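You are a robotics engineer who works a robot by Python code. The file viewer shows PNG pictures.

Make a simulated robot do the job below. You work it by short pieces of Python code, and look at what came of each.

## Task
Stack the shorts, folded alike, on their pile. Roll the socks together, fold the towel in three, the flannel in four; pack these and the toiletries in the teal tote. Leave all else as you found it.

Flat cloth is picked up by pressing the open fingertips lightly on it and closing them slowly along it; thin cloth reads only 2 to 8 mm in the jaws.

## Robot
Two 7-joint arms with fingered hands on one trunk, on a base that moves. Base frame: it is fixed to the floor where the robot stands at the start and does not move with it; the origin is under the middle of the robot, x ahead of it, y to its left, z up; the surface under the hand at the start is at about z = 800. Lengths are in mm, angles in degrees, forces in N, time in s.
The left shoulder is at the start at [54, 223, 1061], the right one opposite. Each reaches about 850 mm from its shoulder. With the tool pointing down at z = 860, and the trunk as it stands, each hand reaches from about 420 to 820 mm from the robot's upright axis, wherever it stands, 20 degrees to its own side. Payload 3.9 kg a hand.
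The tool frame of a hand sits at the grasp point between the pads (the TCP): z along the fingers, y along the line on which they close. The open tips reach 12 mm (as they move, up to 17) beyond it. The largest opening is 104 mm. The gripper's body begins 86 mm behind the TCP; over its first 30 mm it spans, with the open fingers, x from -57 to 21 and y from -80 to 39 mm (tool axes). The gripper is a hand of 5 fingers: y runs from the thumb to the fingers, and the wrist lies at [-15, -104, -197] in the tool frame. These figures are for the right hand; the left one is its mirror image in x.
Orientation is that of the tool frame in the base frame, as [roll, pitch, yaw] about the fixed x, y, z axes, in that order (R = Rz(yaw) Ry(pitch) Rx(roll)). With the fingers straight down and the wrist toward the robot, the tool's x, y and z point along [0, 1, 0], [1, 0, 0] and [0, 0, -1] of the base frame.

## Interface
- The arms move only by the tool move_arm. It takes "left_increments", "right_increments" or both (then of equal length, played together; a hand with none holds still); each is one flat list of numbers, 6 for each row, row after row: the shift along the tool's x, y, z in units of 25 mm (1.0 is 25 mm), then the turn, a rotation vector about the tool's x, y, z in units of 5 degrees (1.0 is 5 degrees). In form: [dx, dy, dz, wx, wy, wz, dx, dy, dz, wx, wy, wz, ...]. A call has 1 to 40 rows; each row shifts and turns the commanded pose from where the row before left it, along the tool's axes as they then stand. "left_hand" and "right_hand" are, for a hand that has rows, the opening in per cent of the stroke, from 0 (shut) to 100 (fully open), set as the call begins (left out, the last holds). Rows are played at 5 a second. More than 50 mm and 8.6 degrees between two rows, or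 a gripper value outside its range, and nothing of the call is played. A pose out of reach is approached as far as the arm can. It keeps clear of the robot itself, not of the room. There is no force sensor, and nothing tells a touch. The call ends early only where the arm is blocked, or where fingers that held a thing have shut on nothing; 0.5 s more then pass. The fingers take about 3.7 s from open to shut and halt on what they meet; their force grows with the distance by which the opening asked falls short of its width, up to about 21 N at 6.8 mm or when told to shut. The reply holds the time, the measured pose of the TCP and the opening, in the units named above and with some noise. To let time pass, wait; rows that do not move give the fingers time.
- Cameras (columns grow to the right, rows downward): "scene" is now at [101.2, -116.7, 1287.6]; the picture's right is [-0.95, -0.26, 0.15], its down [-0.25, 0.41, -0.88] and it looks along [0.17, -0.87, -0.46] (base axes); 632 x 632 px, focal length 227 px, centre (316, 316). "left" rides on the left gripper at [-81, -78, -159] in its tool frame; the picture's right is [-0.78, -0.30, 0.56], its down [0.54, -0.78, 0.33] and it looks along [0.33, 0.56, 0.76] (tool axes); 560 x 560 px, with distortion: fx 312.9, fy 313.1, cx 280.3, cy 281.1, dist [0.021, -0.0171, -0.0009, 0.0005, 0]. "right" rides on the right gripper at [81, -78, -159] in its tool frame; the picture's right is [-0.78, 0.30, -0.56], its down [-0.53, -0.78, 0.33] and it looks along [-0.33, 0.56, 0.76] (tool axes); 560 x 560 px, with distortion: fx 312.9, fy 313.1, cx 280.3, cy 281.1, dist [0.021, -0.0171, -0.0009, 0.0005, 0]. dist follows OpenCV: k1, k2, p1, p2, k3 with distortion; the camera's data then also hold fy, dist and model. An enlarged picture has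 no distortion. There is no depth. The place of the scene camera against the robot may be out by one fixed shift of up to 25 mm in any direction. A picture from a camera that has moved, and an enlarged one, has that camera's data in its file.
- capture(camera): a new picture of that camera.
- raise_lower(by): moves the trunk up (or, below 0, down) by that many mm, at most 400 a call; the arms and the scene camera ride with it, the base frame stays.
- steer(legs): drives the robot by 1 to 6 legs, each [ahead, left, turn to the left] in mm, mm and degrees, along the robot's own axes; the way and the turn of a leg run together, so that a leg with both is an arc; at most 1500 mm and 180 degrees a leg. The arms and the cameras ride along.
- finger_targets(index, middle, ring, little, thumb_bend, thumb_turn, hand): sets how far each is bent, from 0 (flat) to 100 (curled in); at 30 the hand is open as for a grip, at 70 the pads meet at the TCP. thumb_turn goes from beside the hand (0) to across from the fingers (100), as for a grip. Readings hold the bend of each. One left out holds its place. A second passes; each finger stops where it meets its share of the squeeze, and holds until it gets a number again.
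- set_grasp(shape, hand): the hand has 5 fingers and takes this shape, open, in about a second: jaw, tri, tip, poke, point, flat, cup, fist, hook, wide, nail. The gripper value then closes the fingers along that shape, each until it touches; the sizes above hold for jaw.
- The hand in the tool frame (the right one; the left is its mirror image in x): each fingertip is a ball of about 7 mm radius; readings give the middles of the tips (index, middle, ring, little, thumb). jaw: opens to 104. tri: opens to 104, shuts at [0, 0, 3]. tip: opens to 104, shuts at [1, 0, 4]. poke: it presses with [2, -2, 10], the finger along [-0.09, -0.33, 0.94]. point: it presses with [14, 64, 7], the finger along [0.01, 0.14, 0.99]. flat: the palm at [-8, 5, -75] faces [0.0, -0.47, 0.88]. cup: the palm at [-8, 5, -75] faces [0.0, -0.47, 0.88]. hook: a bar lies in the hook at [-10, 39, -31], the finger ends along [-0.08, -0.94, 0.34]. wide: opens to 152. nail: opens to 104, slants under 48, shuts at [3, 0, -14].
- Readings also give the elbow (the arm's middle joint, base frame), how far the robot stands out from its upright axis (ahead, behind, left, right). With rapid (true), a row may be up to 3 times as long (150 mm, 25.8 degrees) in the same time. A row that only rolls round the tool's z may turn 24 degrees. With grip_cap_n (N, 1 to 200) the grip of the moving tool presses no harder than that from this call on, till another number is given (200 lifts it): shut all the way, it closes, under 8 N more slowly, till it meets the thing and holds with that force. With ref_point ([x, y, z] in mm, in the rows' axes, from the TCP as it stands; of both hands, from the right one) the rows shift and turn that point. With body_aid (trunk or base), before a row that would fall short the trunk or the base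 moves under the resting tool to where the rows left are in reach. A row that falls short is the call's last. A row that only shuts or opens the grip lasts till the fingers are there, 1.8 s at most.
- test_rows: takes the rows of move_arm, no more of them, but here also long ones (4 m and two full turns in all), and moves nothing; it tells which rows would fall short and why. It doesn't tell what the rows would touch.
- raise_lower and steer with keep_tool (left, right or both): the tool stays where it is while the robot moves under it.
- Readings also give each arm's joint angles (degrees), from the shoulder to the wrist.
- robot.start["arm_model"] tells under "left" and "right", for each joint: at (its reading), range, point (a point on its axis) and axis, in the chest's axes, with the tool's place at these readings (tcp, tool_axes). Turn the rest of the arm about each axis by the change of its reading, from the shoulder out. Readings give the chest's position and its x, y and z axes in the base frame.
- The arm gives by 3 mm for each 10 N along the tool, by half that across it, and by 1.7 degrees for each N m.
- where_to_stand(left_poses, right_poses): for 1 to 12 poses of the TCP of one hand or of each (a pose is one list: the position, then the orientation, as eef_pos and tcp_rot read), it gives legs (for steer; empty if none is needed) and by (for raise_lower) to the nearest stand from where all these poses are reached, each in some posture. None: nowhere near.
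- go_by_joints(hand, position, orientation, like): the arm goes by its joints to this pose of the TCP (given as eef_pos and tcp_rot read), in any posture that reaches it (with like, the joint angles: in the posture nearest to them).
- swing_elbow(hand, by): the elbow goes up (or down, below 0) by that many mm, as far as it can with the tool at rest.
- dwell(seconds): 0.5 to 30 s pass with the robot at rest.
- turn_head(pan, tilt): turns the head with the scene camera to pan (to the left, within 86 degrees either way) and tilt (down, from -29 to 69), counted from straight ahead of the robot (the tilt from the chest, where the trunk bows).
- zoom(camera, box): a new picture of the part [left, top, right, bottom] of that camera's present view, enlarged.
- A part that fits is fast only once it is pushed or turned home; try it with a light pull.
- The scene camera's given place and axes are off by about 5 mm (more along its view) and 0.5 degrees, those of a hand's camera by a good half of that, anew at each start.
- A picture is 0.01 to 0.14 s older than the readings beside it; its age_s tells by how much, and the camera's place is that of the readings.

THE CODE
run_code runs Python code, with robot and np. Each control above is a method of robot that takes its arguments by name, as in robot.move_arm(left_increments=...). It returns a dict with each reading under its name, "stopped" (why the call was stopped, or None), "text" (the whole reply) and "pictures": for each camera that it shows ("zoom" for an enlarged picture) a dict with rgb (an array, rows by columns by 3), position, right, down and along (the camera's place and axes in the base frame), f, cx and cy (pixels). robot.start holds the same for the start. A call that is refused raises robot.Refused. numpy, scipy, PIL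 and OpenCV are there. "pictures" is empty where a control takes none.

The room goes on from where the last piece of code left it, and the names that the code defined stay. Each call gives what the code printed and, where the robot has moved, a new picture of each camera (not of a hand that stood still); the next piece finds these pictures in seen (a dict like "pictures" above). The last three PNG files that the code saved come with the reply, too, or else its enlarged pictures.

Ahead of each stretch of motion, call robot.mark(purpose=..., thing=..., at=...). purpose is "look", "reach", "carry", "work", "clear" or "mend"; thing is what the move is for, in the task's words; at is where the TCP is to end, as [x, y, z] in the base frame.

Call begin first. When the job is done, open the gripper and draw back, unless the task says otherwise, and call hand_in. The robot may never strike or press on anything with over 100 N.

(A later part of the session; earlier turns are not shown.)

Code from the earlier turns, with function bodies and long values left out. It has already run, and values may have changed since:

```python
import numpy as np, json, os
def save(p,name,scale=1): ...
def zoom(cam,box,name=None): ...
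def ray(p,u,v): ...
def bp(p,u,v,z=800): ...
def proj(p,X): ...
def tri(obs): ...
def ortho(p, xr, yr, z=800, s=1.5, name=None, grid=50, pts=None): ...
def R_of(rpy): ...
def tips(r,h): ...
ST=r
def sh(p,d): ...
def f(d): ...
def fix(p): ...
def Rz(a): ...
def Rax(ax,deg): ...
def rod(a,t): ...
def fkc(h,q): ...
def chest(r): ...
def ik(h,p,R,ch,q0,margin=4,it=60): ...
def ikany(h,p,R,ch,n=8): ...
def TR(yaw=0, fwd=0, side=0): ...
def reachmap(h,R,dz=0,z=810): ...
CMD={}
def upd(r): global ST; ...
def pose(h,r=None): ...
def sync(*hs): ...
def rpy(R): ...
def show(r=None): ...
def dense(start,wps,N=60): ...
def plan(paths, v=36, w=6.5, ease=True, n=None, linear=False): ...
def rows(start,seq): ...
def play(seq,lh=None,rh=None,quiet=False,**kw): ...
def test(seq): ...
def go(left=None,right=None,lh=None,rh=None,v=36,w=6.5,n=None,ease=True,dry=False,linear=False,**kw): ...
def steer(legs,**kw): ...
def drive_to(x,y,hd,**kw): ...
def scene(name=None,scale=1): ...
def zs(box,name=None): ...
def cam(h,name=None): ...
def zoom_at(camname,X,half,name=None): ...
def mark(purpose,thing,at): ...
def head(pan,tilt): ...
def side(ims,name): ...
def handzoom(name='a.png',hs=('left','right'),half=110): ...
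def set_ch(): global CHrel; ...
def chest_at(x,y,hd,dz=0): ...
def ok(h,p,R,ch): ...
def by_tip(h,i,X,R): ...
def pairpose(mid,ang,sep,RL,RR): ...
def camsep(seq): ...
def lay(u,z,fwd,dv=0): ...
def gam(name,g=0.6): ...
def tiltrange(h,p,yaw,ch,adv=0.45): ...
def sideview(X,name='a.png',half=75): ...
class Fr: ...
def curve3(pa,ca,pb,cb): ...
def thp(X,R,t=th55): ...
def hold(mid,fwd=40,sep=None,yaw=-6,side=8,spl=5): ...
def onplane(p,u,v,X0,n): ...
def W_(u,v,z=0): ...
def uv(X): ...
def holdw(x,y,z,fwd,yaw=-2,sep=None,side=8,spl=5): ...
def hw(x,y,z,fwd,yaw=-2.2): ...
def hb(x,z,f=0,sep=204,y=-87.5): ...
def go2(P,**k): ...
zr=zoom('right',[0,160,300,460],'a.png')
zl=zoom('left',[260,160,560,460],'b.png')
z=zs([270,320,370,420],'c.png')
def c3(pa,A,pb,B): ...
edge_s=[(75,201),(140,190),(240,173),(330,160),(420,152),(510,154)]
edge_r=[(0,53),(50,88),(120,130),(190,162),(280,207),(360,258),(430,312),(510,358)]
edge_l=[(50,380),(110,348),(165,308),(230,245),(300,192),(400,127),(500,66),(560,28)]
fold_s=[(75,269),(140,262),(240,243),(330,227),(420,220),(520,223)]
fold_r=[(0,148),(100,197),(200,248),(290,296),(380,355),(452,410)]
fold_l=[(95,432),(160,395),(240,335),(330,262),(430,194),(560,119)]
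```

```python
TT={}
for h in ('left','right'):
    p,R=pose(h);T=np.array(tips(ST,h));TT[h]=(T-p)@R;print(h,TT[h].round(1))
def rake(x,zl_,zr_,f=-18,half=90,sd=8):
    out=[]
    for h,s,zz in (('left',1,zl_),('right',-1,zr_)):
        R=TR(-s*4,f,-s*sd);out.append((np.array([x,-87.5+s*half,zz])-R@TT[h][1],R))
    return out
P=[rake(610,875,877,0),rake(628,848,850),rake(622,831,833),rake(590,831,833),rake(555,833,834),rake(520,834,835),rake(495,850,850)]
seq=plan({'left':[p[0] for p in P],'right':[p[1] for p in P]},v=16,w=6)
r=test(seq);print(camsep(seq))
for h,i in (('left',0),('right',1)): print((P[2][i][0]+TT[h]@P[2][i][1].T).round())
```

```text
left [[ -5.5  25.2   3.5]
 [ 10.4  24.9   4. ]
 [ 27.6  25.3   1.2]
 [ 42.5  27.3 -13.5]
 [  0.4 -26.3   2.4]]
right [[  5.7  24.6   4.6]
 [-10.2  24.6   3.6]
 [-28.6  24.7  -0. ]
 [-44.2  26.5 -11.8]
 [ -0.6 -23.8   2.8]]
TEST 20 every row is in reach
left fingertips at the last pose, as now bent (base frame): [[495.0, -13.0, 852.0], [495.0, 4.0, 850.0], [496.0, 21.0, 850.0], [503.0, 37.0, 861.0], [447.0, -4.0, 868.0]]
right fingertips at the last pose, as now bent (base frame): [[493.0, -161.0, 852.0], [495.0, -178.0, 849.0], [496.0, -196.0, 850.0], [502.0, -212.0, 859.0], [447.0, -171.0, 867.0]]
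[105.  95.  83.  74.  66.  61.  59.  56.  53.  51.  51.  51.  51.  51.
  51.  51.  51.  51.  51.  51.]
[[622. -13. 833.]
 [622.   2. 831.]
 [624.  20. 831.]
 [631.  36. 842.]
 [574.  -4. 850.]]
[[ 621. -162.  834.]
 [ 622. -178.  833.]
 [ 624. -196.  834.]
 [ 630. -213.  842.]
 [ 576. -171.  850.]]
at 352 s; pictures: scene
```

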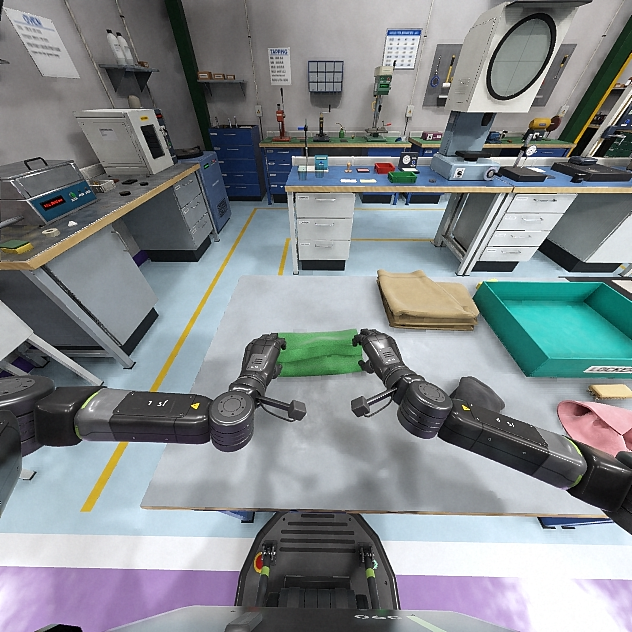

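```python
k=dict(half=97)
P=[rake(610,875,877,0,**k),rake(626,846,848,**k),rake(620,828,831,**k),rake(590,828,831,**k),rake(555,831,833,**k),rake(525,835,836,**k),rake(500,856,856,**k)]
mark('mend','towel',P[-1][0][0]*0.5+P[-1][1][0]*0.5)
go2(P[:2],v=30,w=7)
go2(P[2:],v=14)
z=zs([250,290,390,430],'c.png')
ortho([z],(450,800),(-320,130),818,1.5,'b.png');
```

```text
t 354.6 stopped: None base [68.6, -45.1, -5.3]
  left [603.4, 1.6, 858.6] [-161.9, 7.7, 88.3] open 34.6 err [ 0.   0.3 -0.2] q [78, 32, -86, 88, 65, -70, 64]
  right [603.2, -176.7, 860.6] [-161.9, -7.5, 91.6] open 33.6 err [-0.3 -0.3  0.3] q [66, 25, -65, 82, 57, -79, 44]
t 358.5 stopped: None base [68.6, -45.1, -5.3]
  left [477.3, 2.1, 868.5] [-162.0, 7.6, 88.4] open 34.6 err [-0.1  0.8 -0.3] q [77, 40, -88, 117, 58, -78, 85]
  right [476.4, -175.7, 867.9] [-162.0, -7.6, 91.5] open 33.6 err [-1.1  0.7 -0.4] q [60, 38, -66, 114, 54, -86, 62]
at 359 s; pictures: scene, right, left, c.png, b.png
```

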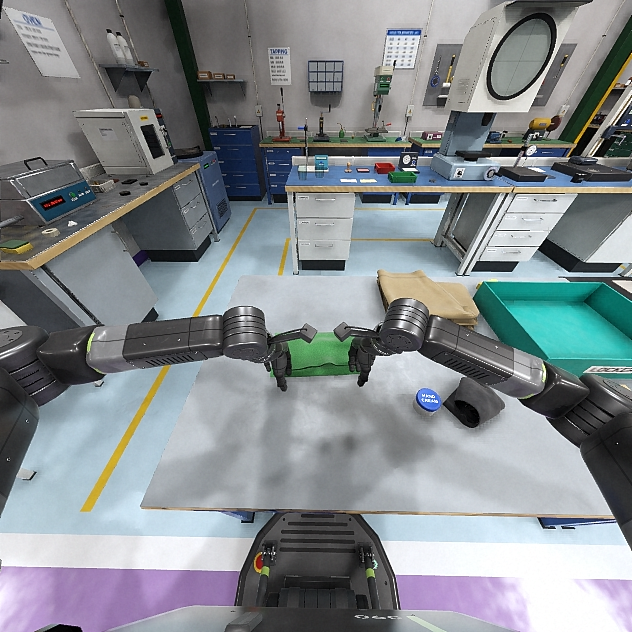

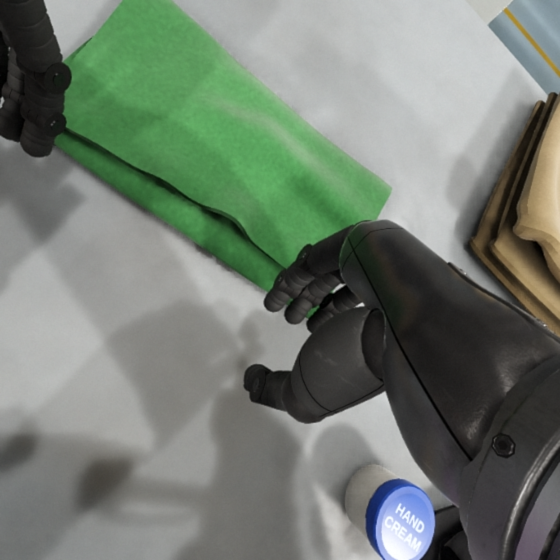

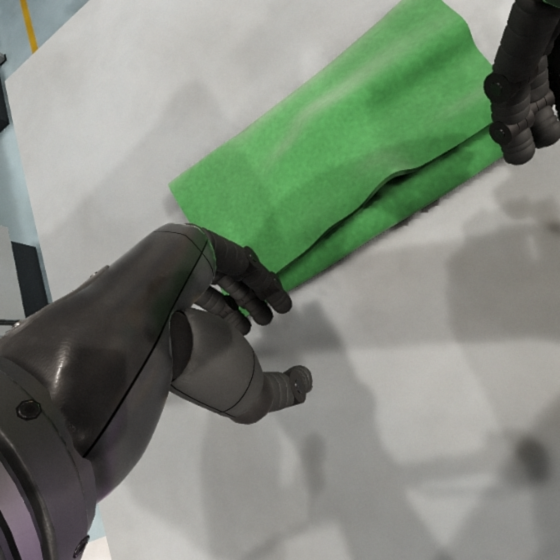

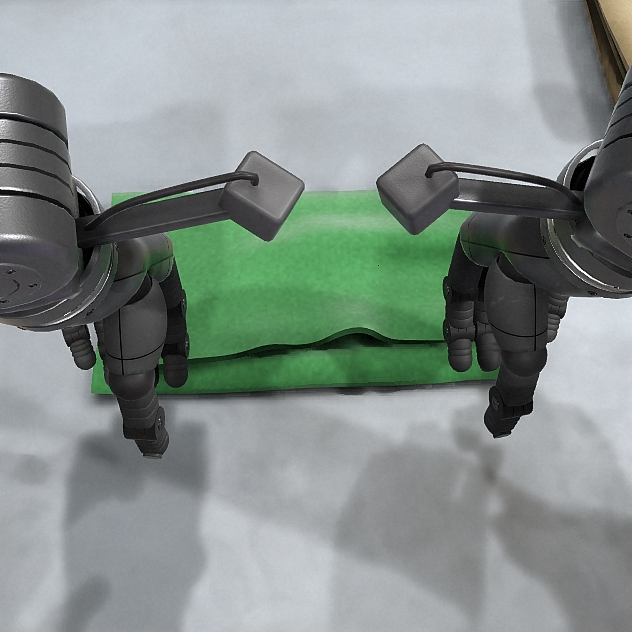

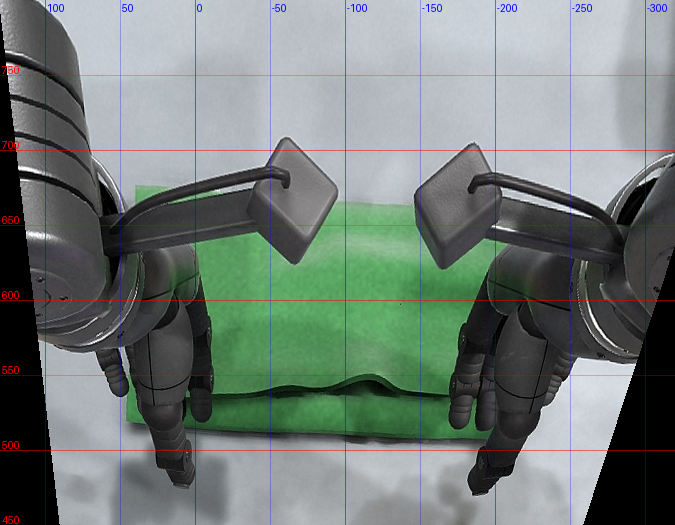

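```python
zA=zs([542,385,632,475],'a.png')
print(ST.keys())
```

```text
dict_keys(['stopped', 'text', 'time', 'left_eef_pos', 'left_tcp_rot', 'left_opening', 'left_shape', 'left_bend', 'left_fingertips', 'left_joint angles', 'left_elbow', 'right_eef_pos', 'right_tcp_rot', 'right_opening', 'right_shape', 'right_bend', 'right_fingertips', 'right_joint angles', 'right_elbow', "left joints allow a turn about the tool's z of", "right joints allow a turn about the tool's z of", 'trunk travel left (down, up)', 'robot x, y, heading', 'stands out', 'chest position', 'chest axes', 'head pan, tilt', 'pictures'])
at 359 s; pictures: a.png
```

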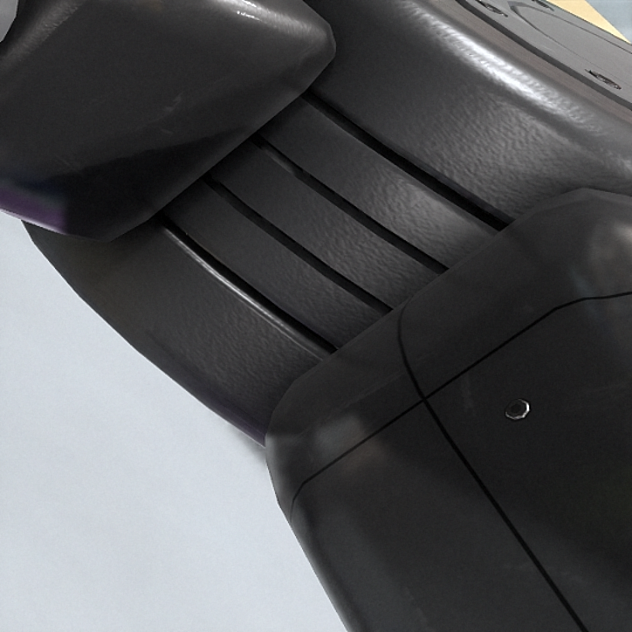

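```python
p0=robot.start['pictures']['scene']
save(p0,'a.png',1.6)
print(ST['stands out'],ST['left_elbow'],ST['right_elbow'])
ortho([p0],(-900,500),(-1500,-100),0,0.5,'b.png',grid=100);
```

```text
[490.0, 380.0, 480.0, 480.0] [382.0, 345.0, 1100.0] [285.0, -476.0, 1030.0]
at 359 s; pictures: a.png, b.png
```

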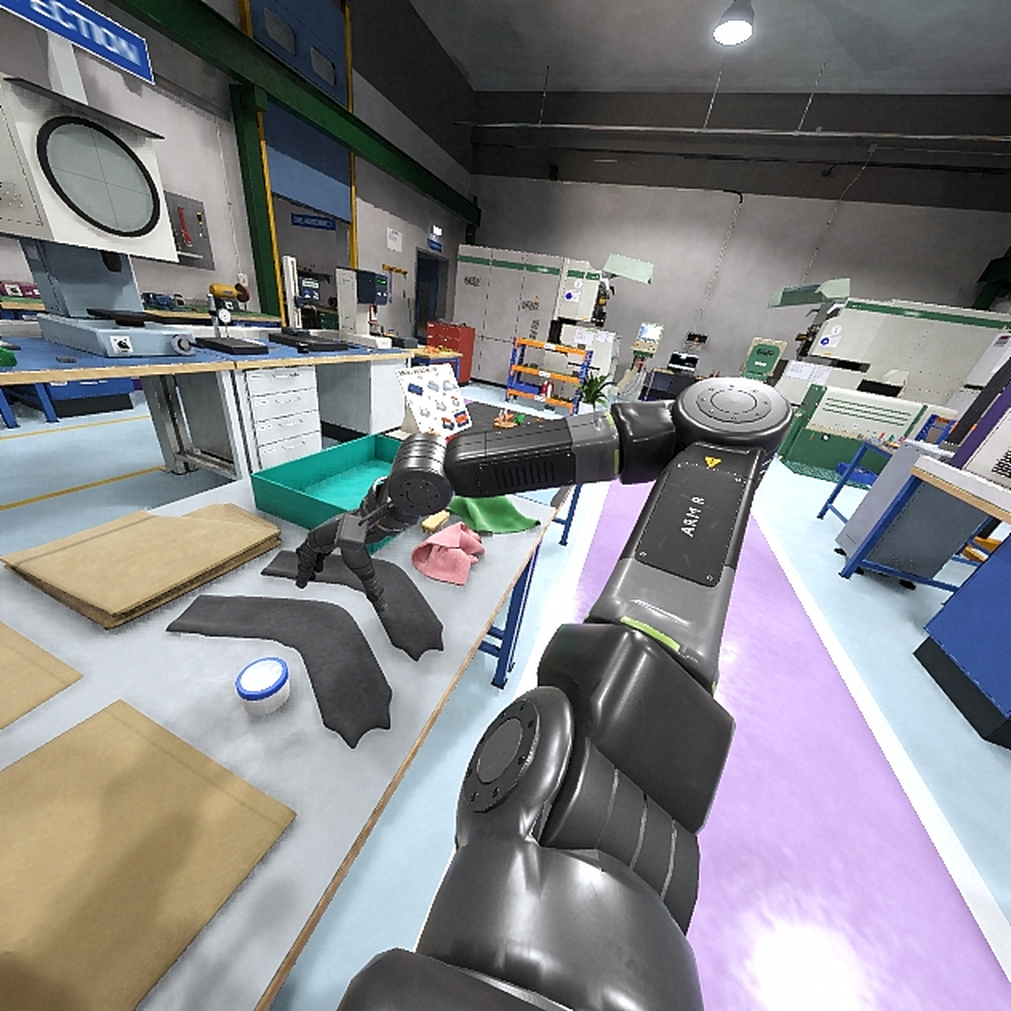

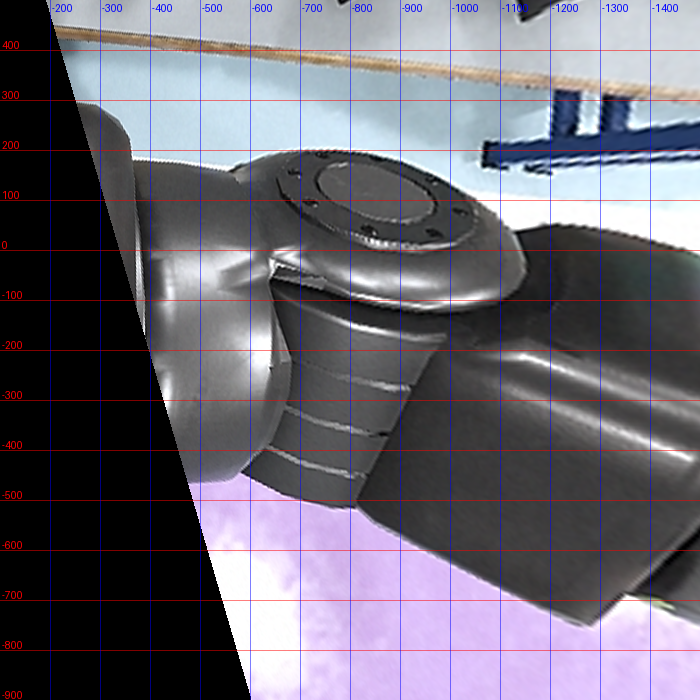

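```python
bx,by,bh=ST['robot x, y, heading']
def inb(a,l,z,B=None):
    bx,by,bh=B or ST['robot x, y, heading'];q=Rz(bh)@np.array([a,l,0.]);return np.array([bx+q[0],by+q[1],z])
B2=(-185,-700,-6)
mark('clear','towel',inb(470,-190,975))
go(left=[(inb(470,190,975),TR(bh,0,-4))],right=[(inb(470,-190,975),TR(bh,0,4))],v=34)
mark('reach','flannel',inb(470,-190,975,B2))
drive_to(*B2);sync()
p=scene('a.png',1.5)
z=zoom_at('scene',[330,-730,815],55,'b.png')
ortho([z],(180,480),(-900,-580),810,2.5,'c.png');
```

```text
t 360.6 stopped: None base [68.6, -45.1, -5.3]
  left [554.3, 101.4, 975.0] [180.0, 3.9, 84.6] open 34.6 err [0.2 0.7 0. ] q [87, 56, -83, 122, 56, -75, 69]
  right [518.4, -277.9, 974.7] [179.9, -4.1, 84.7] open 33.6 err [-0.6 -0.2 -0.3] q [66, 52, -58, 122, 51, -86, 62]
t 364.9 stopped: None base [-183.4, -699.8, -6.2]
  left [304.4, -558.4, 974.8] [180.0, 3.9, 83.5] open 34.6 err [0. 0. 0.] q [87, 56, -83, 122, 56, -75, 70]
  right [261.1, -936.4, 974.4] [-180.0, -4.1, 83.7] open 33.6 err [0. 0. 0.] q [66, 52, -58, 122, 51, -86, 62]
at 365 s; pictures: scene, right, left, a.png, b.png, c.png
```

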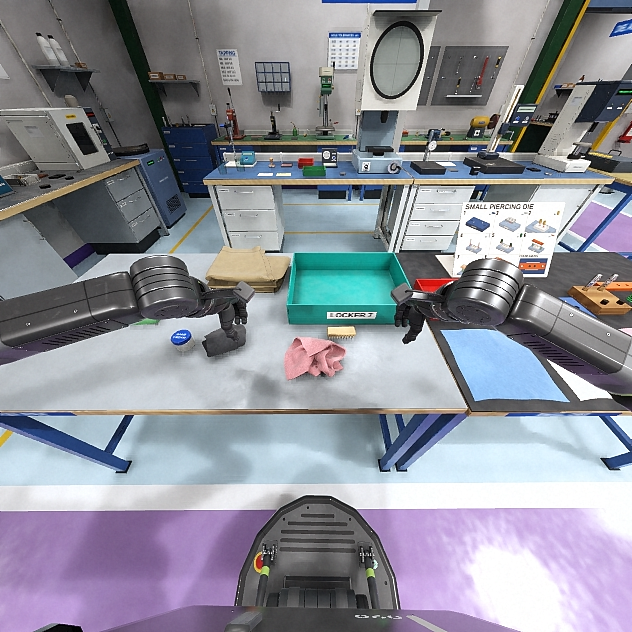

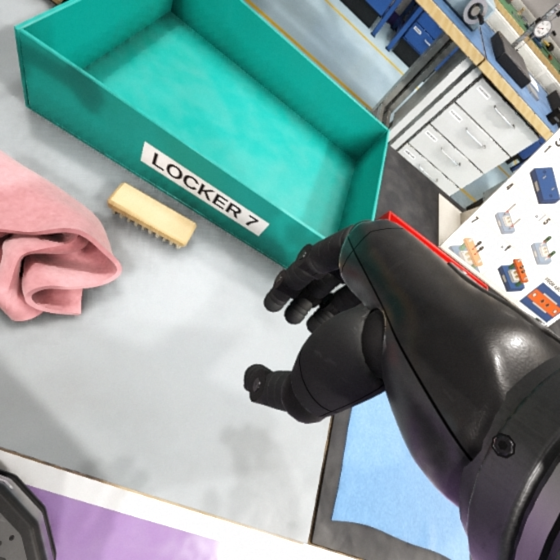

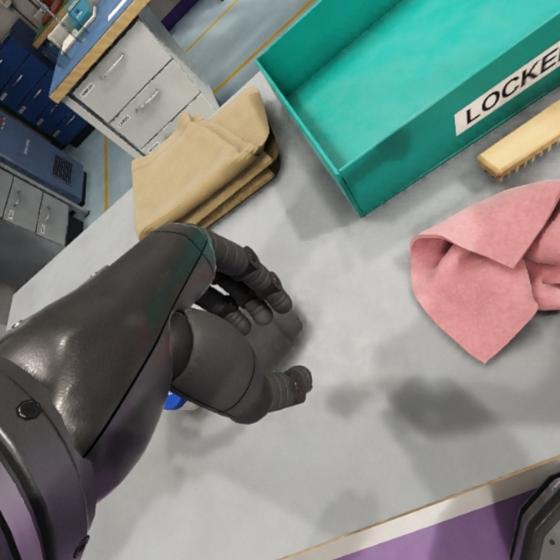

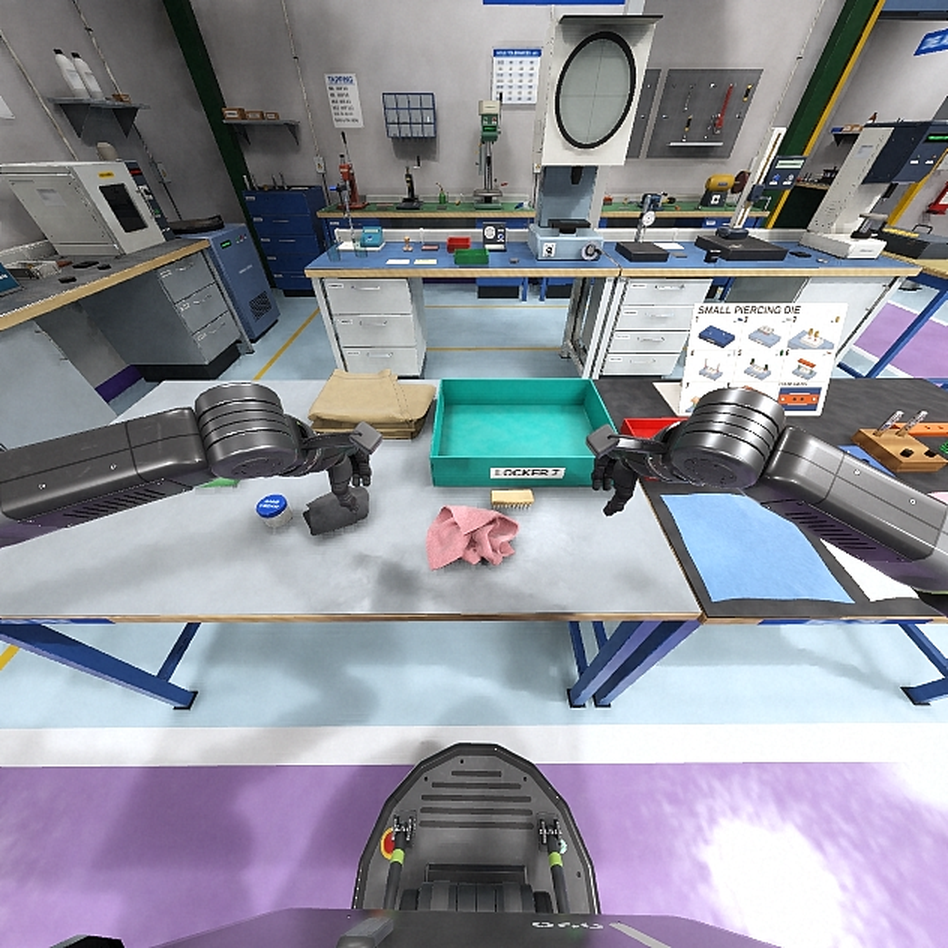

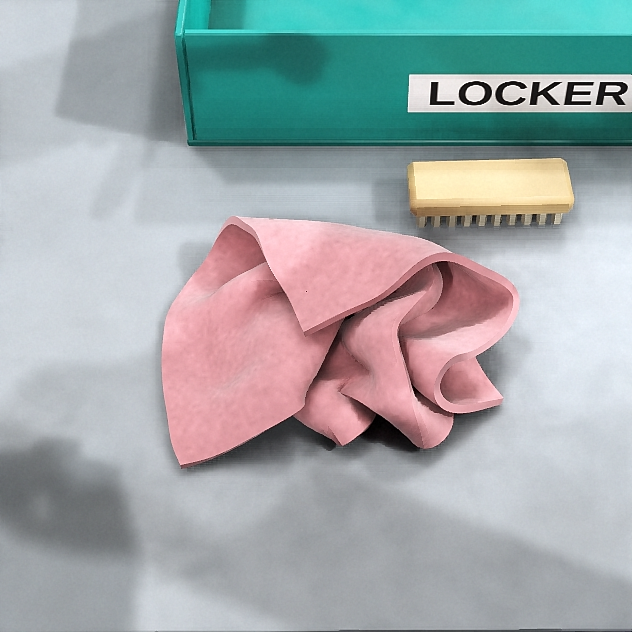

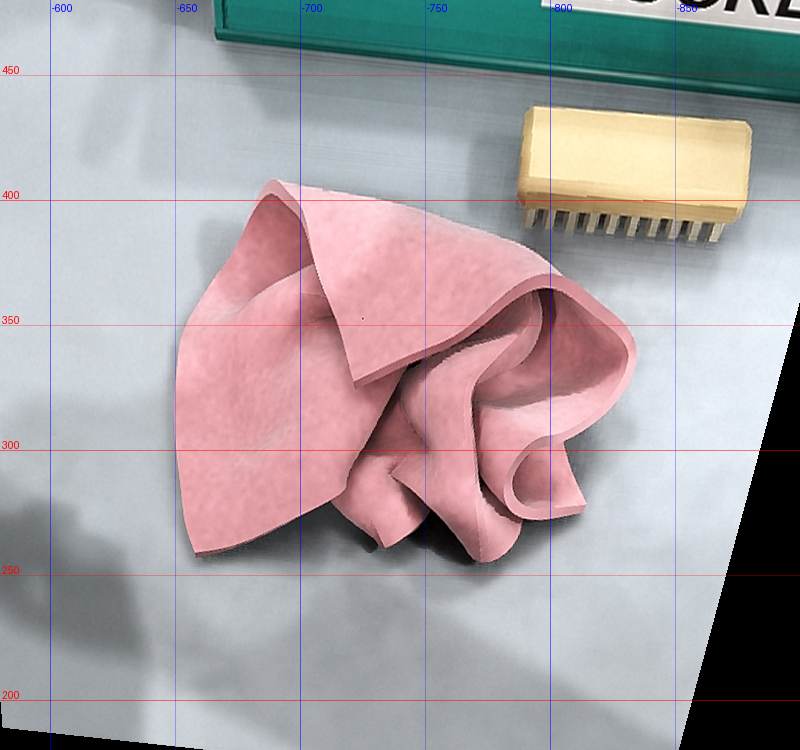

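```python
zF=z
zl=zoom('left',[380,175,560,355+20-20],'a.png');zr=zoom('right',[0,150,180,330],'b.png');z2=zs([280,325,352,397],'c.png')
```

```text
at 365 s; pictures: a.png, b.png, c.png
```

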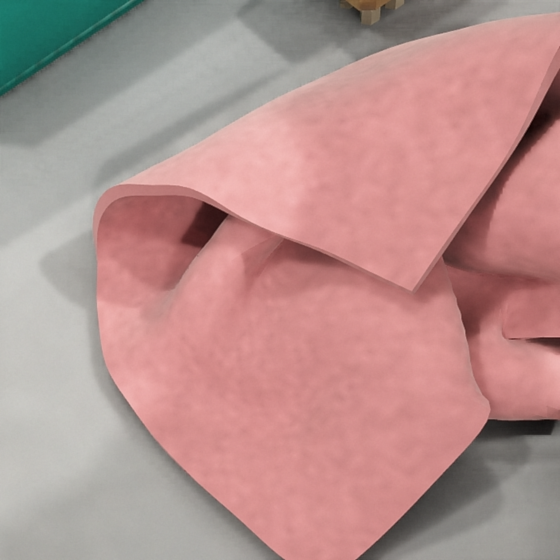

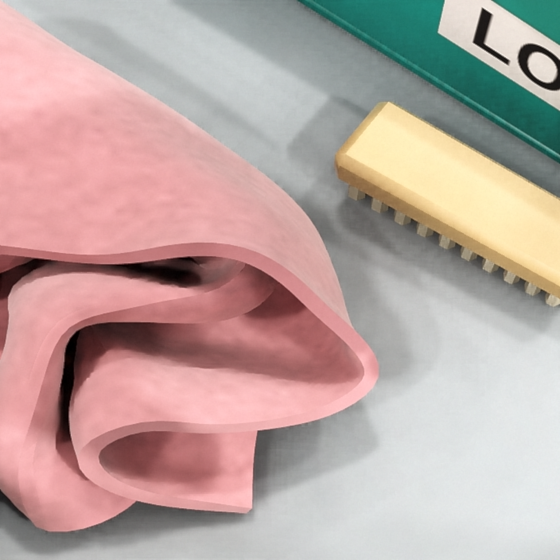

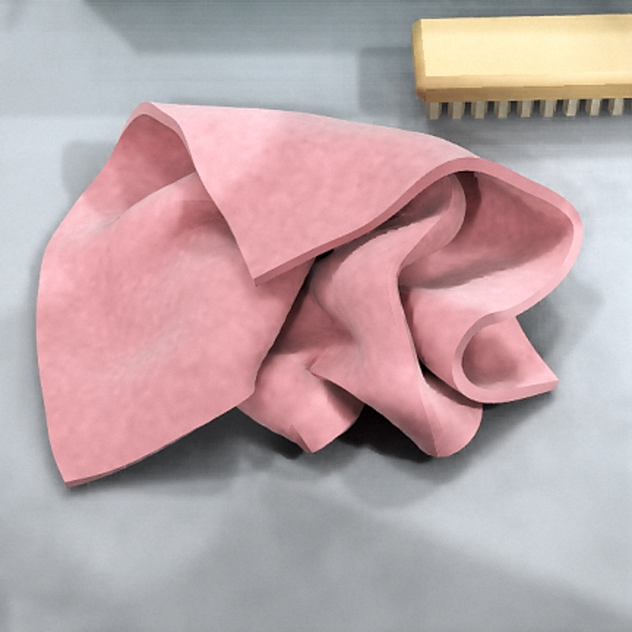

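```python
np.set_printoptions(suppress=True,precision=1)
pl=cam('left');pr=cam('right')
print('B',tri([(zl,413,290),(z2,254,280)]))
print('A',tri([(pl,485,363),(z2,66,484)]), bp(pl,485,363,803),bp(z2,66,484,803))
print('C',tri([(zr,251,508),(z2,557,381)]),bp(zr,251,508,805),bp(z2,557,381,805))
print('brush',tri([(zr,385,102),(z2,418,19)]))
# edge AB
eABs=[(45,400),(38,300),(60,215),(110,160),(147,103),(185,140),(215,205)]
eABl=[(283,558),(190,475),(108,370),(96,270),(95,210),(115,186),(190,187),(260,225),(340,258),(413,290)]
for X,e in curve3(z2,eABs,zl,eABl): print('AB',X,e)
eBCs=[(310,255),(380,220),(430,180),(470,158),(530,178),(582,228),(555,290),(490,316),(455,365),(480,400),(520,392)]
eBCr=[(0,247),(100,250),(200,243),(260,256),(330,310),(378,372),(340,410),(250,430),(150,422),(100,435),(80,465),(110,495),(180,505),(251,508)]
for X,e in curve3(z2,eBCs,zr,eBCr): print('BC',X,e)
eADs=[(130,460),(200,425),(252,395),(275,330),(305,270)]
eADl=[(360,558),(430,478),(490,412),(468,350),(455,295),(443,260)]
for X,e in curve3(z2,eADs,zl,eADl): print('AD',X,e)
```

```text
B (array([ 304.6, -719.7,  840.7]), array([0.8, 0.8]))
A (array([ 259.2, -656.9,  808. ]), array([1.1, 1.1])) [ 259.3 -656.4  803. ] [ 262.6 -657.5  803. ]
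C (array([ 280.1, -814.6,  806.6]), array([0.1, 0.1])) [ 280.5 -814.5  805. ] [ 281.1 -814.9  805. ]
brush (array([ 416.5, -788.5,  833.7]), array([0.3, 0.3]))
AB [ 305.4 -649.7  783.8] [0.1 0.1]
AB [ 334.6 -649.1  799. ] [0.1 0.1]
AB [ 361.3 -658.1  809.7] [0.3 0.3]
AB [ 390.8 -675.3  800.5] [0. 0.]
AB [ 349.  -690.6  877.7] [0.7 0.7]
AB [ 375.6 -702.3  826.4] [0. 0.]
AB [ 485.4 -714.   646.1] [0. 0.]
BC [ 322.  -739.6  828.2] [0. 0.]
BC [ 373.3 -770.4  775. ] [0.2 0.2]
BC [ 341.4 -781.5  836.9] [0. 0.]
BC [ 329.9 -791.5  861.4] [0.2 0.2]
BC [ 329.4 -811.9  848.7] [0.1 0.1]
BC [ 263.3 -809.4  910.4] [0. 0.]
BC [ 249.3 -799.6  902.4] [0.1 0.1]
BC [ 267.1 -787.   866. ] [0. 0.]
BC [ 271.6 -778.9  834.7] [0. 0.]
BC [ 266.4 -786.4  822. ] [0. 0.]
BC [ 271.3 -800.2  816.6] [0.1 0.1]
AD [ 262.7 -678.   813.3] [0.1 0.1]
AD [ 268.5 -699.9  819.6] [0.1 0.1]
AD [ 276.5 -716.8  821.1] [0.1 0.1]
AD [ 294.8 -725.7  827.8] [0. 0.]
AD [ 310.6 -735.   832.9] [2.8 2.8]
at 365 s; pictures: none, as the robot has not moved
```

```python
def tipoff(op):  # tool-frame thumb centre for opening op (%)
    return np.array([0,-(7.5+0.52*op),2.6])
RB=TR(-5,50,0)
def thumb_at(X,R,op): return (np.array(X,float)-R@tipoff(op),R)
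path=[thumb_at([262,-690,890],TR(-5,35,0),30),thumb_at([285,-715,840],RB,30)]
seq=plan({'left':path},v=30,w=6.5)
r=test(seq)
go(left=path+[thumb_at([316,-727,833],RB,30)],dry=True)
if 'every row' in r['text']:
    mark('reach','flannel',path[-1][0])
    play(seq,lh=30)
    print(tips(ST,'left').round())
    zl=zoom_at('left',[305,-720,840],70,'a.png');z2=zs([280,325,352,397],'c.png')
```

```text
TEST 10 every row is in reach
left fingertips at the last pose, as now bent (base frame): [[316.0, -723.0, 876.0], [318.0, -707.0, 876.0], [317.0, -689.0, 878.0], [309.0, -674.0, 888.0], [283.0, -715.0, 837.0]]
TEST 11 every row is in reach
left fingertips at the last pose, as now bent (base frame): [[347.0, -735.0, 869.0], [349.0, -718.0, 869.0], [348.0, -701.0, 871.0], [340.0, -685.0, 881.0], [314.0, -726.0, 831.0]]
t 368.0 stopped: None base [-183.4, -699.9, -6.2]
  left [297.8, -715.7, 859.0] [130.1, -0.1, 84.8] open 31.8 err [-0.   0.4 -0.4] q [64, 21, -113, 109, -31, -99, 110]
  right [261.1, -937.1, 974.2] [-180.0, -4.2, 83.7] open 33.6 err [ 0.  -0.7 -0.2] q [66, 52, -58, 122, 51, -86, 62]
[[ 315. -723.  874.]
 [ 317. -707.  874.]
 [ 316. -689.  876.]
 [ 308. -674.  887.]
 [ 285. -715.  838.]]
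at 368 s; pictures: scene, left, a.png, c.png
```

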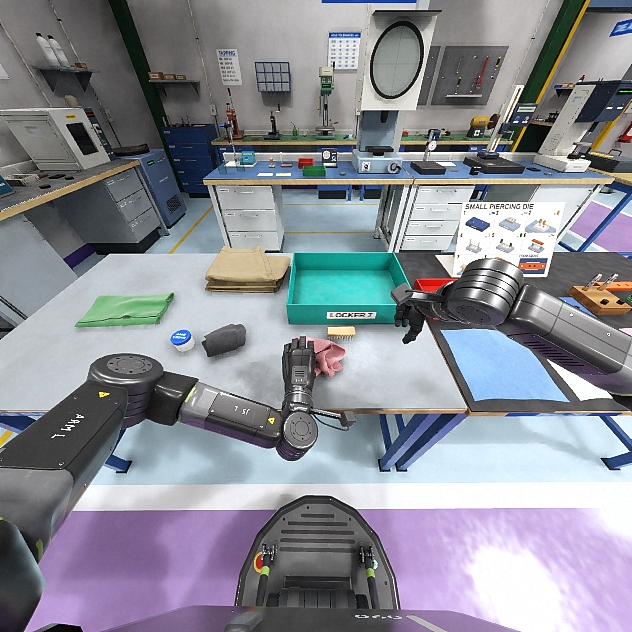

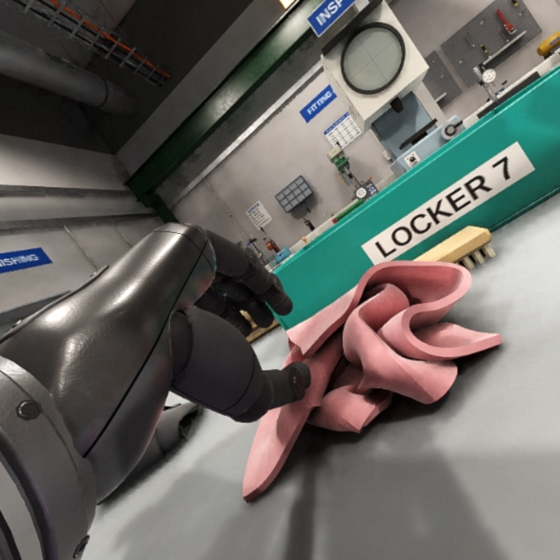

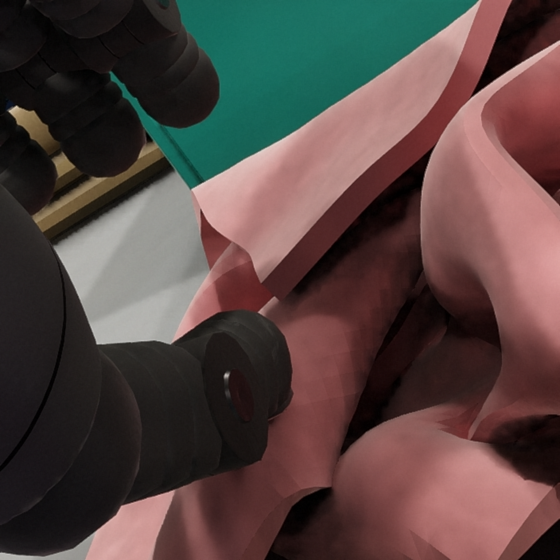

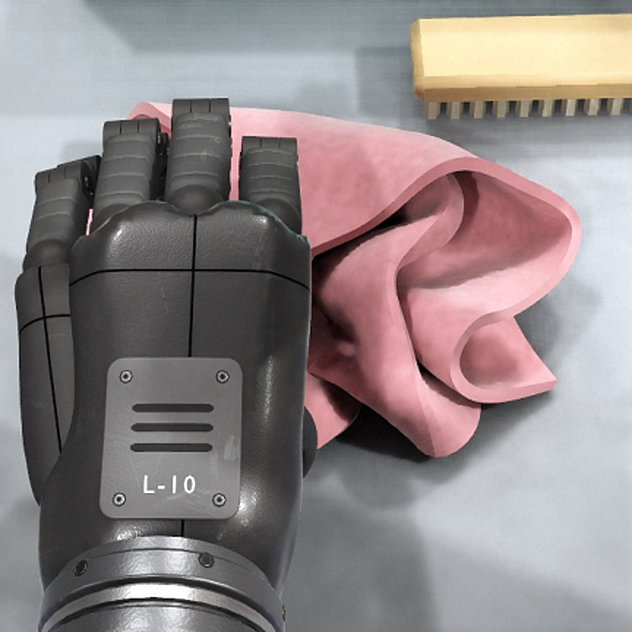

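```python
print(tri([(zl,262,283),(pl,513,268.0)]), tri([(zl,262,283),(zF,304,329)]), tri([(zl,280,300),(zF,306,337)]))
pl2=cam('left')
print('C',tri([(pl2,499,333),(zr,251,508)]),'A',tri([(pl2,245,497),(pl,485,363)]))
for X,e in curve3(zl,[(330,215),(400,140),(450,70)],zF,[(304,329),(350,313),(390,290),(420,262),(445,253)]): print(X,e)
```

```text
(array([ 303.7, -718.2,  842.2]), array([0.4, 0.4])) (array([ 305.3, -718.9,  842.2]), array([1.7, 1.7])) (array([ 303.2, -719.9,  838.8]), array([1.3, 1.3]))
C (array([ 279.9, -814.3,  807.8]), array([0.6, 0.6])) A (array([ 259.4, -656.4,  805.1]), array([0.4, 0.4]))
[ 308.5 -732.1  844.1] [0.1 0.1]
[ 312.  -747.4  847.3] [0.2 0.2]
[ 316.1 -759.9  851.5] [0.1 0.1]
at 368 s; pictures: none, as the robot has not moved
```

```python
RB=TR(0,50,0)
path=[thumb_at([296,-722,832.5],RB,30),thumb_at([319,-730,833],RB,30)]
mark('reach','flannel',path[-1][0])
go(left=path,v=9)
print(tips(ST,'left').round())
zl=zoom_at('left',[315,-728,840],70,'a.png')
```

```text
t 369.6 stopped: None base [-183.4, -699.9, -6.2]
  left [332.2, -729.7, 852.2] [130.2, -0.3, 89.8] open 31.8 err [ 0.3  0.3 -0.2] q [64, 16, -109, 100, -27, -98, 110]
  right [261.2, -937.3, 974.0] [-180.0, -4.2, 83.7] open 33.6 err [ 0.1 -0.9 -0.4] q [66, 52, -58, 122, 51, -86, 62]
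[[ 350. -735.  867.]
 [ 350. -719.  868.]
 [ 348. -702.  870.]
 [ 338. -687.  880.]
 [ 319. -730.  831.]]
at 370 s; pictures: scene, left, a.png
```

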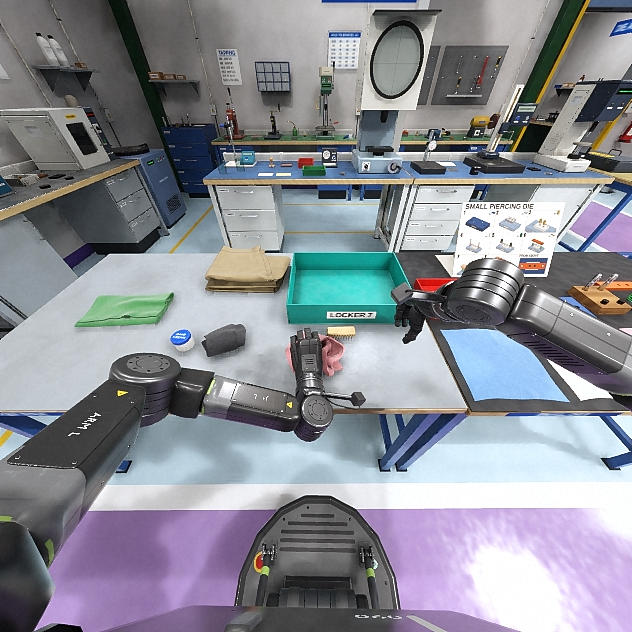

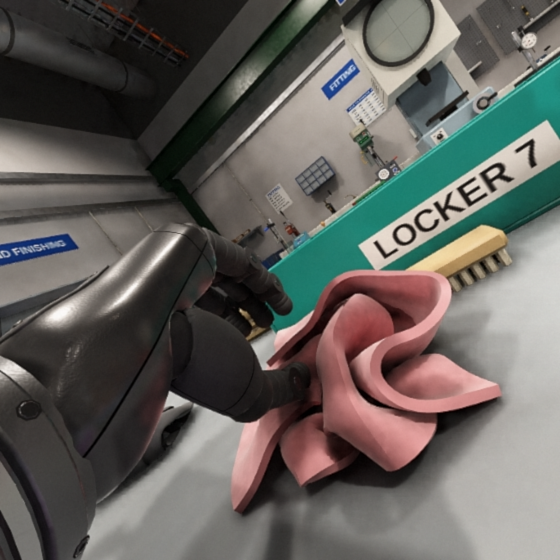

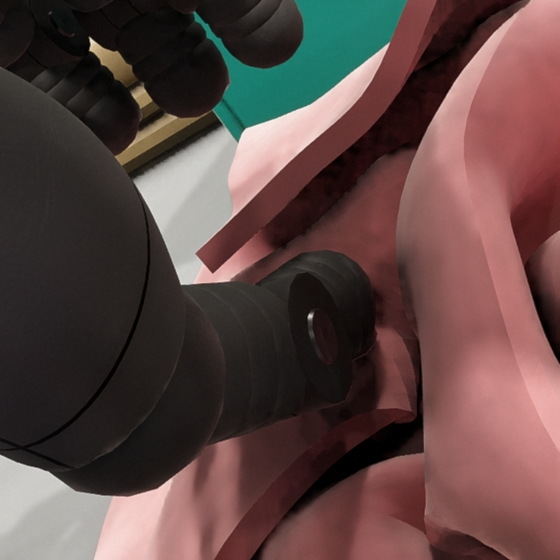

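```python
p,R=CMD['left']
mark('work','flannel',p)
go(left=[(p+[-2,0,0],R)],lh=0,n=6)
L=[(p+[-4,8,30],TR(0,47,-2)),(np.array([312,-655,925.]),TR(-6,35,-10))]
Rr=[(np.array([262,-925,965.]),TR(-3,3,5)),(np.array([265,-895,925.]),TR(4,10,10))]
seq=plan({'left':L,'right':Rr},v=18,w=5);r=test(seq);print(camsep(seq))
if 'every row' in r['text']:
    mark('work','flannel',L[-1][0])
    play(seq,rh=24)
    z2=zs([265,315,365,415],'c.png')
```

```text
t 372.9 stopped: None base [-183.4, -699.9, -6.2]
  left [330.1, -729.4, 852.1] [130.2, -0.3, 89.8] open 0.0 err [ 0.2  0.6 -0.3] q [64, 16, -109, 100, -28, -99, 110]
  right [261.1, -937.3, 974.1] [-180.0, -4.2, 83.7] open 33.6 err [ 0.  -0.9 -0.3] q [66, 52, -58, 122, 51, -86, 62]
TEST 8 every row is in reach
left fingertips at the last pose, as now bent (base frame): [[316.0, -662.0, 924.0], [316.0, -647.0, 920.0], [317.0, -628.0, 921.0], [315.0, -610.0, 930.0], [312.0, -655.0, 921.0]]
right fingertips at the last pose, as now bent (base frame): [[289.0, -887.0, 926.0], [291.0, -903.0, 924.0], [292.0, -921.0, 925.0], [294.0, -937.0, 934.0], [241.0, -896.0, 918.0]]
[240. 216. 190. 170. 157. 156. 165. 171.]
t 375.0 stopped: None base [-183.4, -699.9, -6.2]
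  left [311.7, -654.3, 925.6] [144.7, 8.0, 78.1] open 0.0 err [-0.3  0.7  0.6] q [76, 44, -103, 127, -10, -76, 107]
  right [265.4, -894.8, 924.9] [169.7, -9.6, 95.8] open 22.8 err [ 0.4  0.2 -0.1] q [54, 54, -60, 125, 37, -65, 60]
at 376 s; pictures: scene, right, left, c.png
```

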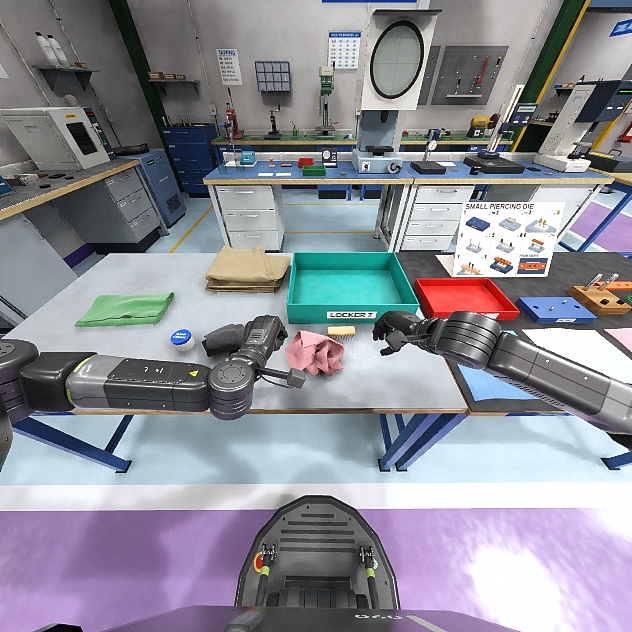

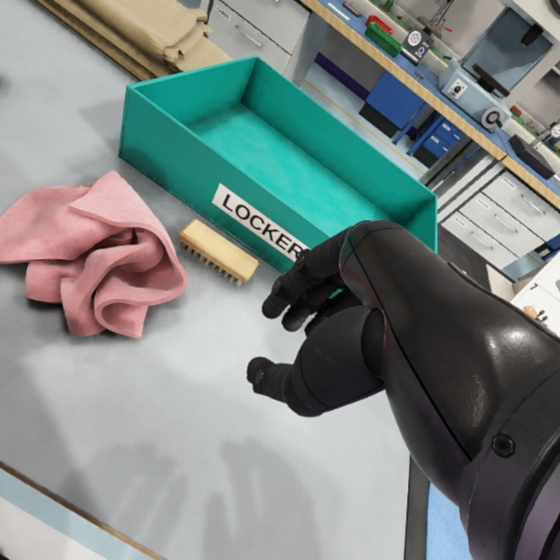

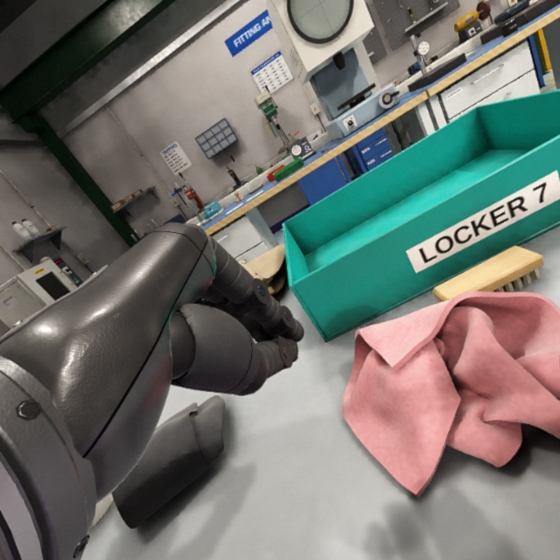

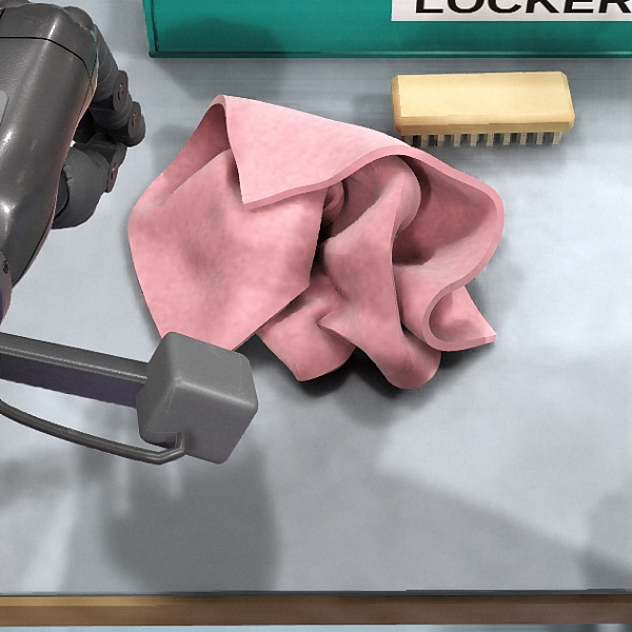

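```python
zl=zoom('left',[330,270,530,470],'a.png');zr=zoom('right',[0,150,200,350],'b.png')
```

```text
at 377 s; pictures: a.png, b.png
```

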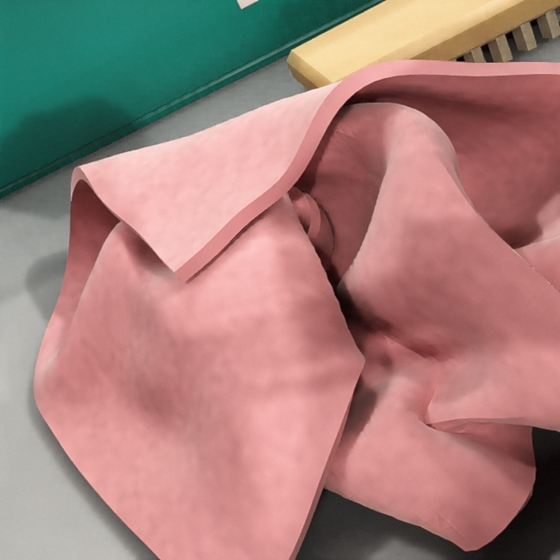

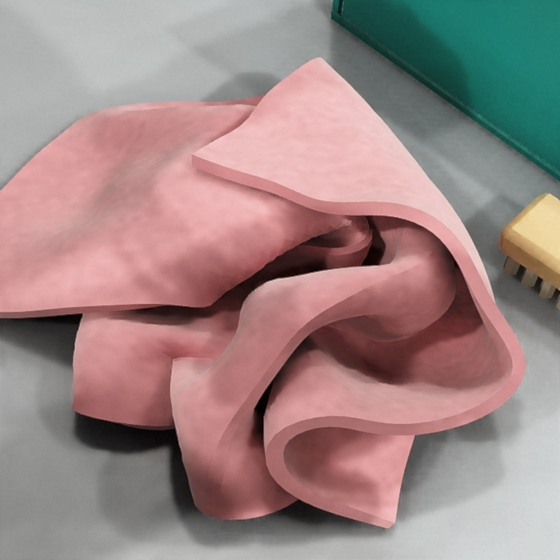

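```python
print('B',tri([(zl,175,271),(zr,192,155)]),tri([(zl,186,281),(zr,193,165)]))
print('Bs',tri([(zl,175,271),(zr,192,155),(z2,242,202)]))
for X,e in curve3(zl,[(220,230),(270,195),(300,150),(340,90),(390,62)],zr,[(192,155),(260,178),(330,202),(400,203),(450,232),(480,290)]): print('BC',X,e)
for X,e in curve3(zl,[(150,243),(120,215),(95,190),(80,168)],zr,[(192,155),(240,122),(265,92),(318,58)]): print('BA',X,e)
print('ADkink',tri([(zl,363,362),(zr,205,307)]))
for X,e in curve3(zl,[(340,310),(315,255),(290,200)],zr,[(205,307),(270,262),(350,222)]): print('ridge',X,e)
print('C',tri([(zr,395,519),(z2,495,333)]))
```

```text
B (array([ 334. , -705.2,  845.6]), array([0.5, 0.5])) (array([ 332.9, -706.3,  842.3]), array([0.1, 0.1]))
Bs (array([ 334. , -706. ,  846.6]), array([1. , 1. , 1.7]))
BC [ 321.5 -718.4  862.2] [0. 0.]
BC [ 348.9 -739.6  840.3] [0.2 0.2]
BC [ 309.3 -740.   882.1] [0. 0.]
BC [ 345.7 -767.1  862.3] [0. 0.]
BC [ 301.9 -761.5  896.8] [0. 0.]
BA [ 350.1 -704.2  844.2] [0.2 0.2]
BA [ 367.  -701.6  844.5] [0. 0.]
BA [ 384.6 -699.7  843.7] [0.1 0.1]
BA [ 399.4 -699.6  843.6] [0. 0.]
ADkink (array([ 305.8, -731.7,  819.8]), array([0.2, 0.2]))
ridge [ 318.5 -735.3  824.4] [0.2 0.2]
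ridge [ 333.2 -739.6  828.9] [0.1 0.1]
ridge [ 354.6 -745.5  830.2] [0.2 0.2]
C (array([ 280.7, -814.2,  808.1]), array([0., 0.]))
at 377 s; pictures: none, as the robot has not moved
```

```python
eS=[(242,202),(280,195),(320,183),(350,166),(385,147),(410,146),(450,170)]
for X,e in curve3(zl,[(200,248),(220,228),(250,208),(275,190),(300,148),(335,92),(390,62)],z2,eS): print('BC l',X,e)
for X,e in curve3(zr,[(225,166),(260,178),(295,190),(330,202),(400,203),(450,232)],z2,eS): print('BC r',X,e)
print(ST['left_fingertips'],ST['left_bend'],ST['right_fingertips'],ST['right_bend'])
```

```text
BC l [ 336.7 -714.2  846.4] [0.1 0.1]
BC l [ 331.9 -720.4  853.4] [0. 0.]
BC l [ 334.9 -729.9  852. ] [0.2 0.2]
BC l [ 341.4 -739.7  847.2] [0.1 0.1]
BC l [ 333.2 -747.5  862.5] [0.1 0.1]
BC l [ 335.  -761.7  870.9] [0. 0.]
BC l [ 348.5 -783.   860.1] [0. 0.]
BC r [ 345.4 -707.3  833.9] [0.1 0.1]
BC r [ 335.4 -726.   850.3] [0.1 0.1]
BC r [ 335.3 -737.4  854.2] [0. 0.]
BC r [ 340.7 -745.5  851.1] [0. 0.]
BC r [ 339.4 -767.2  869.2] [0.1 0.1]
BC r [ 364.5 -774.8  841.1] [0.1 0.1]
[[-6.5, 2.3, 4.6], [10.5, 2.2, 3.8], [28.0, 3.1, -0.2], [43.1, 5.8, -12.8], [0.3, -6.4, 2.6]] [70.0, 71.0, 71.0, 71.0, 70.0, 100.0] [[5.4, 18.8, 4.4], [-10.9, 19.4, 3.5], [-28.7, 19.8, -0.4], [-42.9, 23.0, -11.5], [-0.9, -20.4, 3.1]] [60.0, 60.0, 60.0, 60.0, 61.0, 100.0]
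at 377 s; pictures: none, as the robot has not moved
```

```python
RB=TR(2,56,0)
path=[thumb_at([300,-705,872],TR(0,48,-4),23),thumb_at([318,-727,843],RB,23),thumb_at([338,-728,840.5],RB,23),thumb_at([359,-728,841.5],RB,23)]
seq=plan({'left':path},v=16,w=5);r=test(seq)
if 'every row' in r['text']:
    mark('mend','flannel',path[-1][0])
    go(left=path[:2],lh=23,v=22,w=6)
    go(left=path[2:],v=10)
    print(tips(ST,'left').round())
    zl=zoom_at('left',[355,-728,850],70,'a.png');zr=zoom_at('right',[350,-728,850],70,'b.png')
```

```text
TEST 11 every row is in reach
left fingertips at the last pose, as now bent (base frame): [[372.0, -734.0, 859.0], [371.0, -716.0, 859.0], [368.0, -699.0, 862.0], [359.0, -685.0, 871.0], [366.0, -725.0, 853.0]]
t 379.0 stopped: None base [-183.4, -699.9, -6.2]
  left [326.6, -726.4, 861.1] [123.9, -0.2, 91.7] open 25.9 err [-0.1  0.3  0.5] q [62, 15, -110, 98, -34, -103, 110]
  right [265.0, -895.4, 925.0] [169.6, -9.7, 95.9] open 22.8 err [ 0.  -0.4  0. ] q [54, 54, -60, 125, 37, -65, 60]
t 380.8 stopped: None base [-183.4, -699.9, -6.2]
  left [367.6, -727.5, 859.3] [123.9, -0.1, 91.7] open 25.9 err [-0.1  0.2  0.2] q [63, 15, -108, 92, -32, -96, 112]
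  right [265.1, -895.5, 924.8] [169.6, -9.7, 95.9] open 22.8 err [ 0.1 -0.5 -0.2] q [54, 54, -60, 125, 37, -65, 60]
[[ 382. -734.  873.]
 [ 381. -716.  873.]
 [ 378. -700.  876.]
 [ 369. -684.  883.]
 [ 360. -728.  841.]]
at 381 s; pictures: scene, left, a.png, b.png
```

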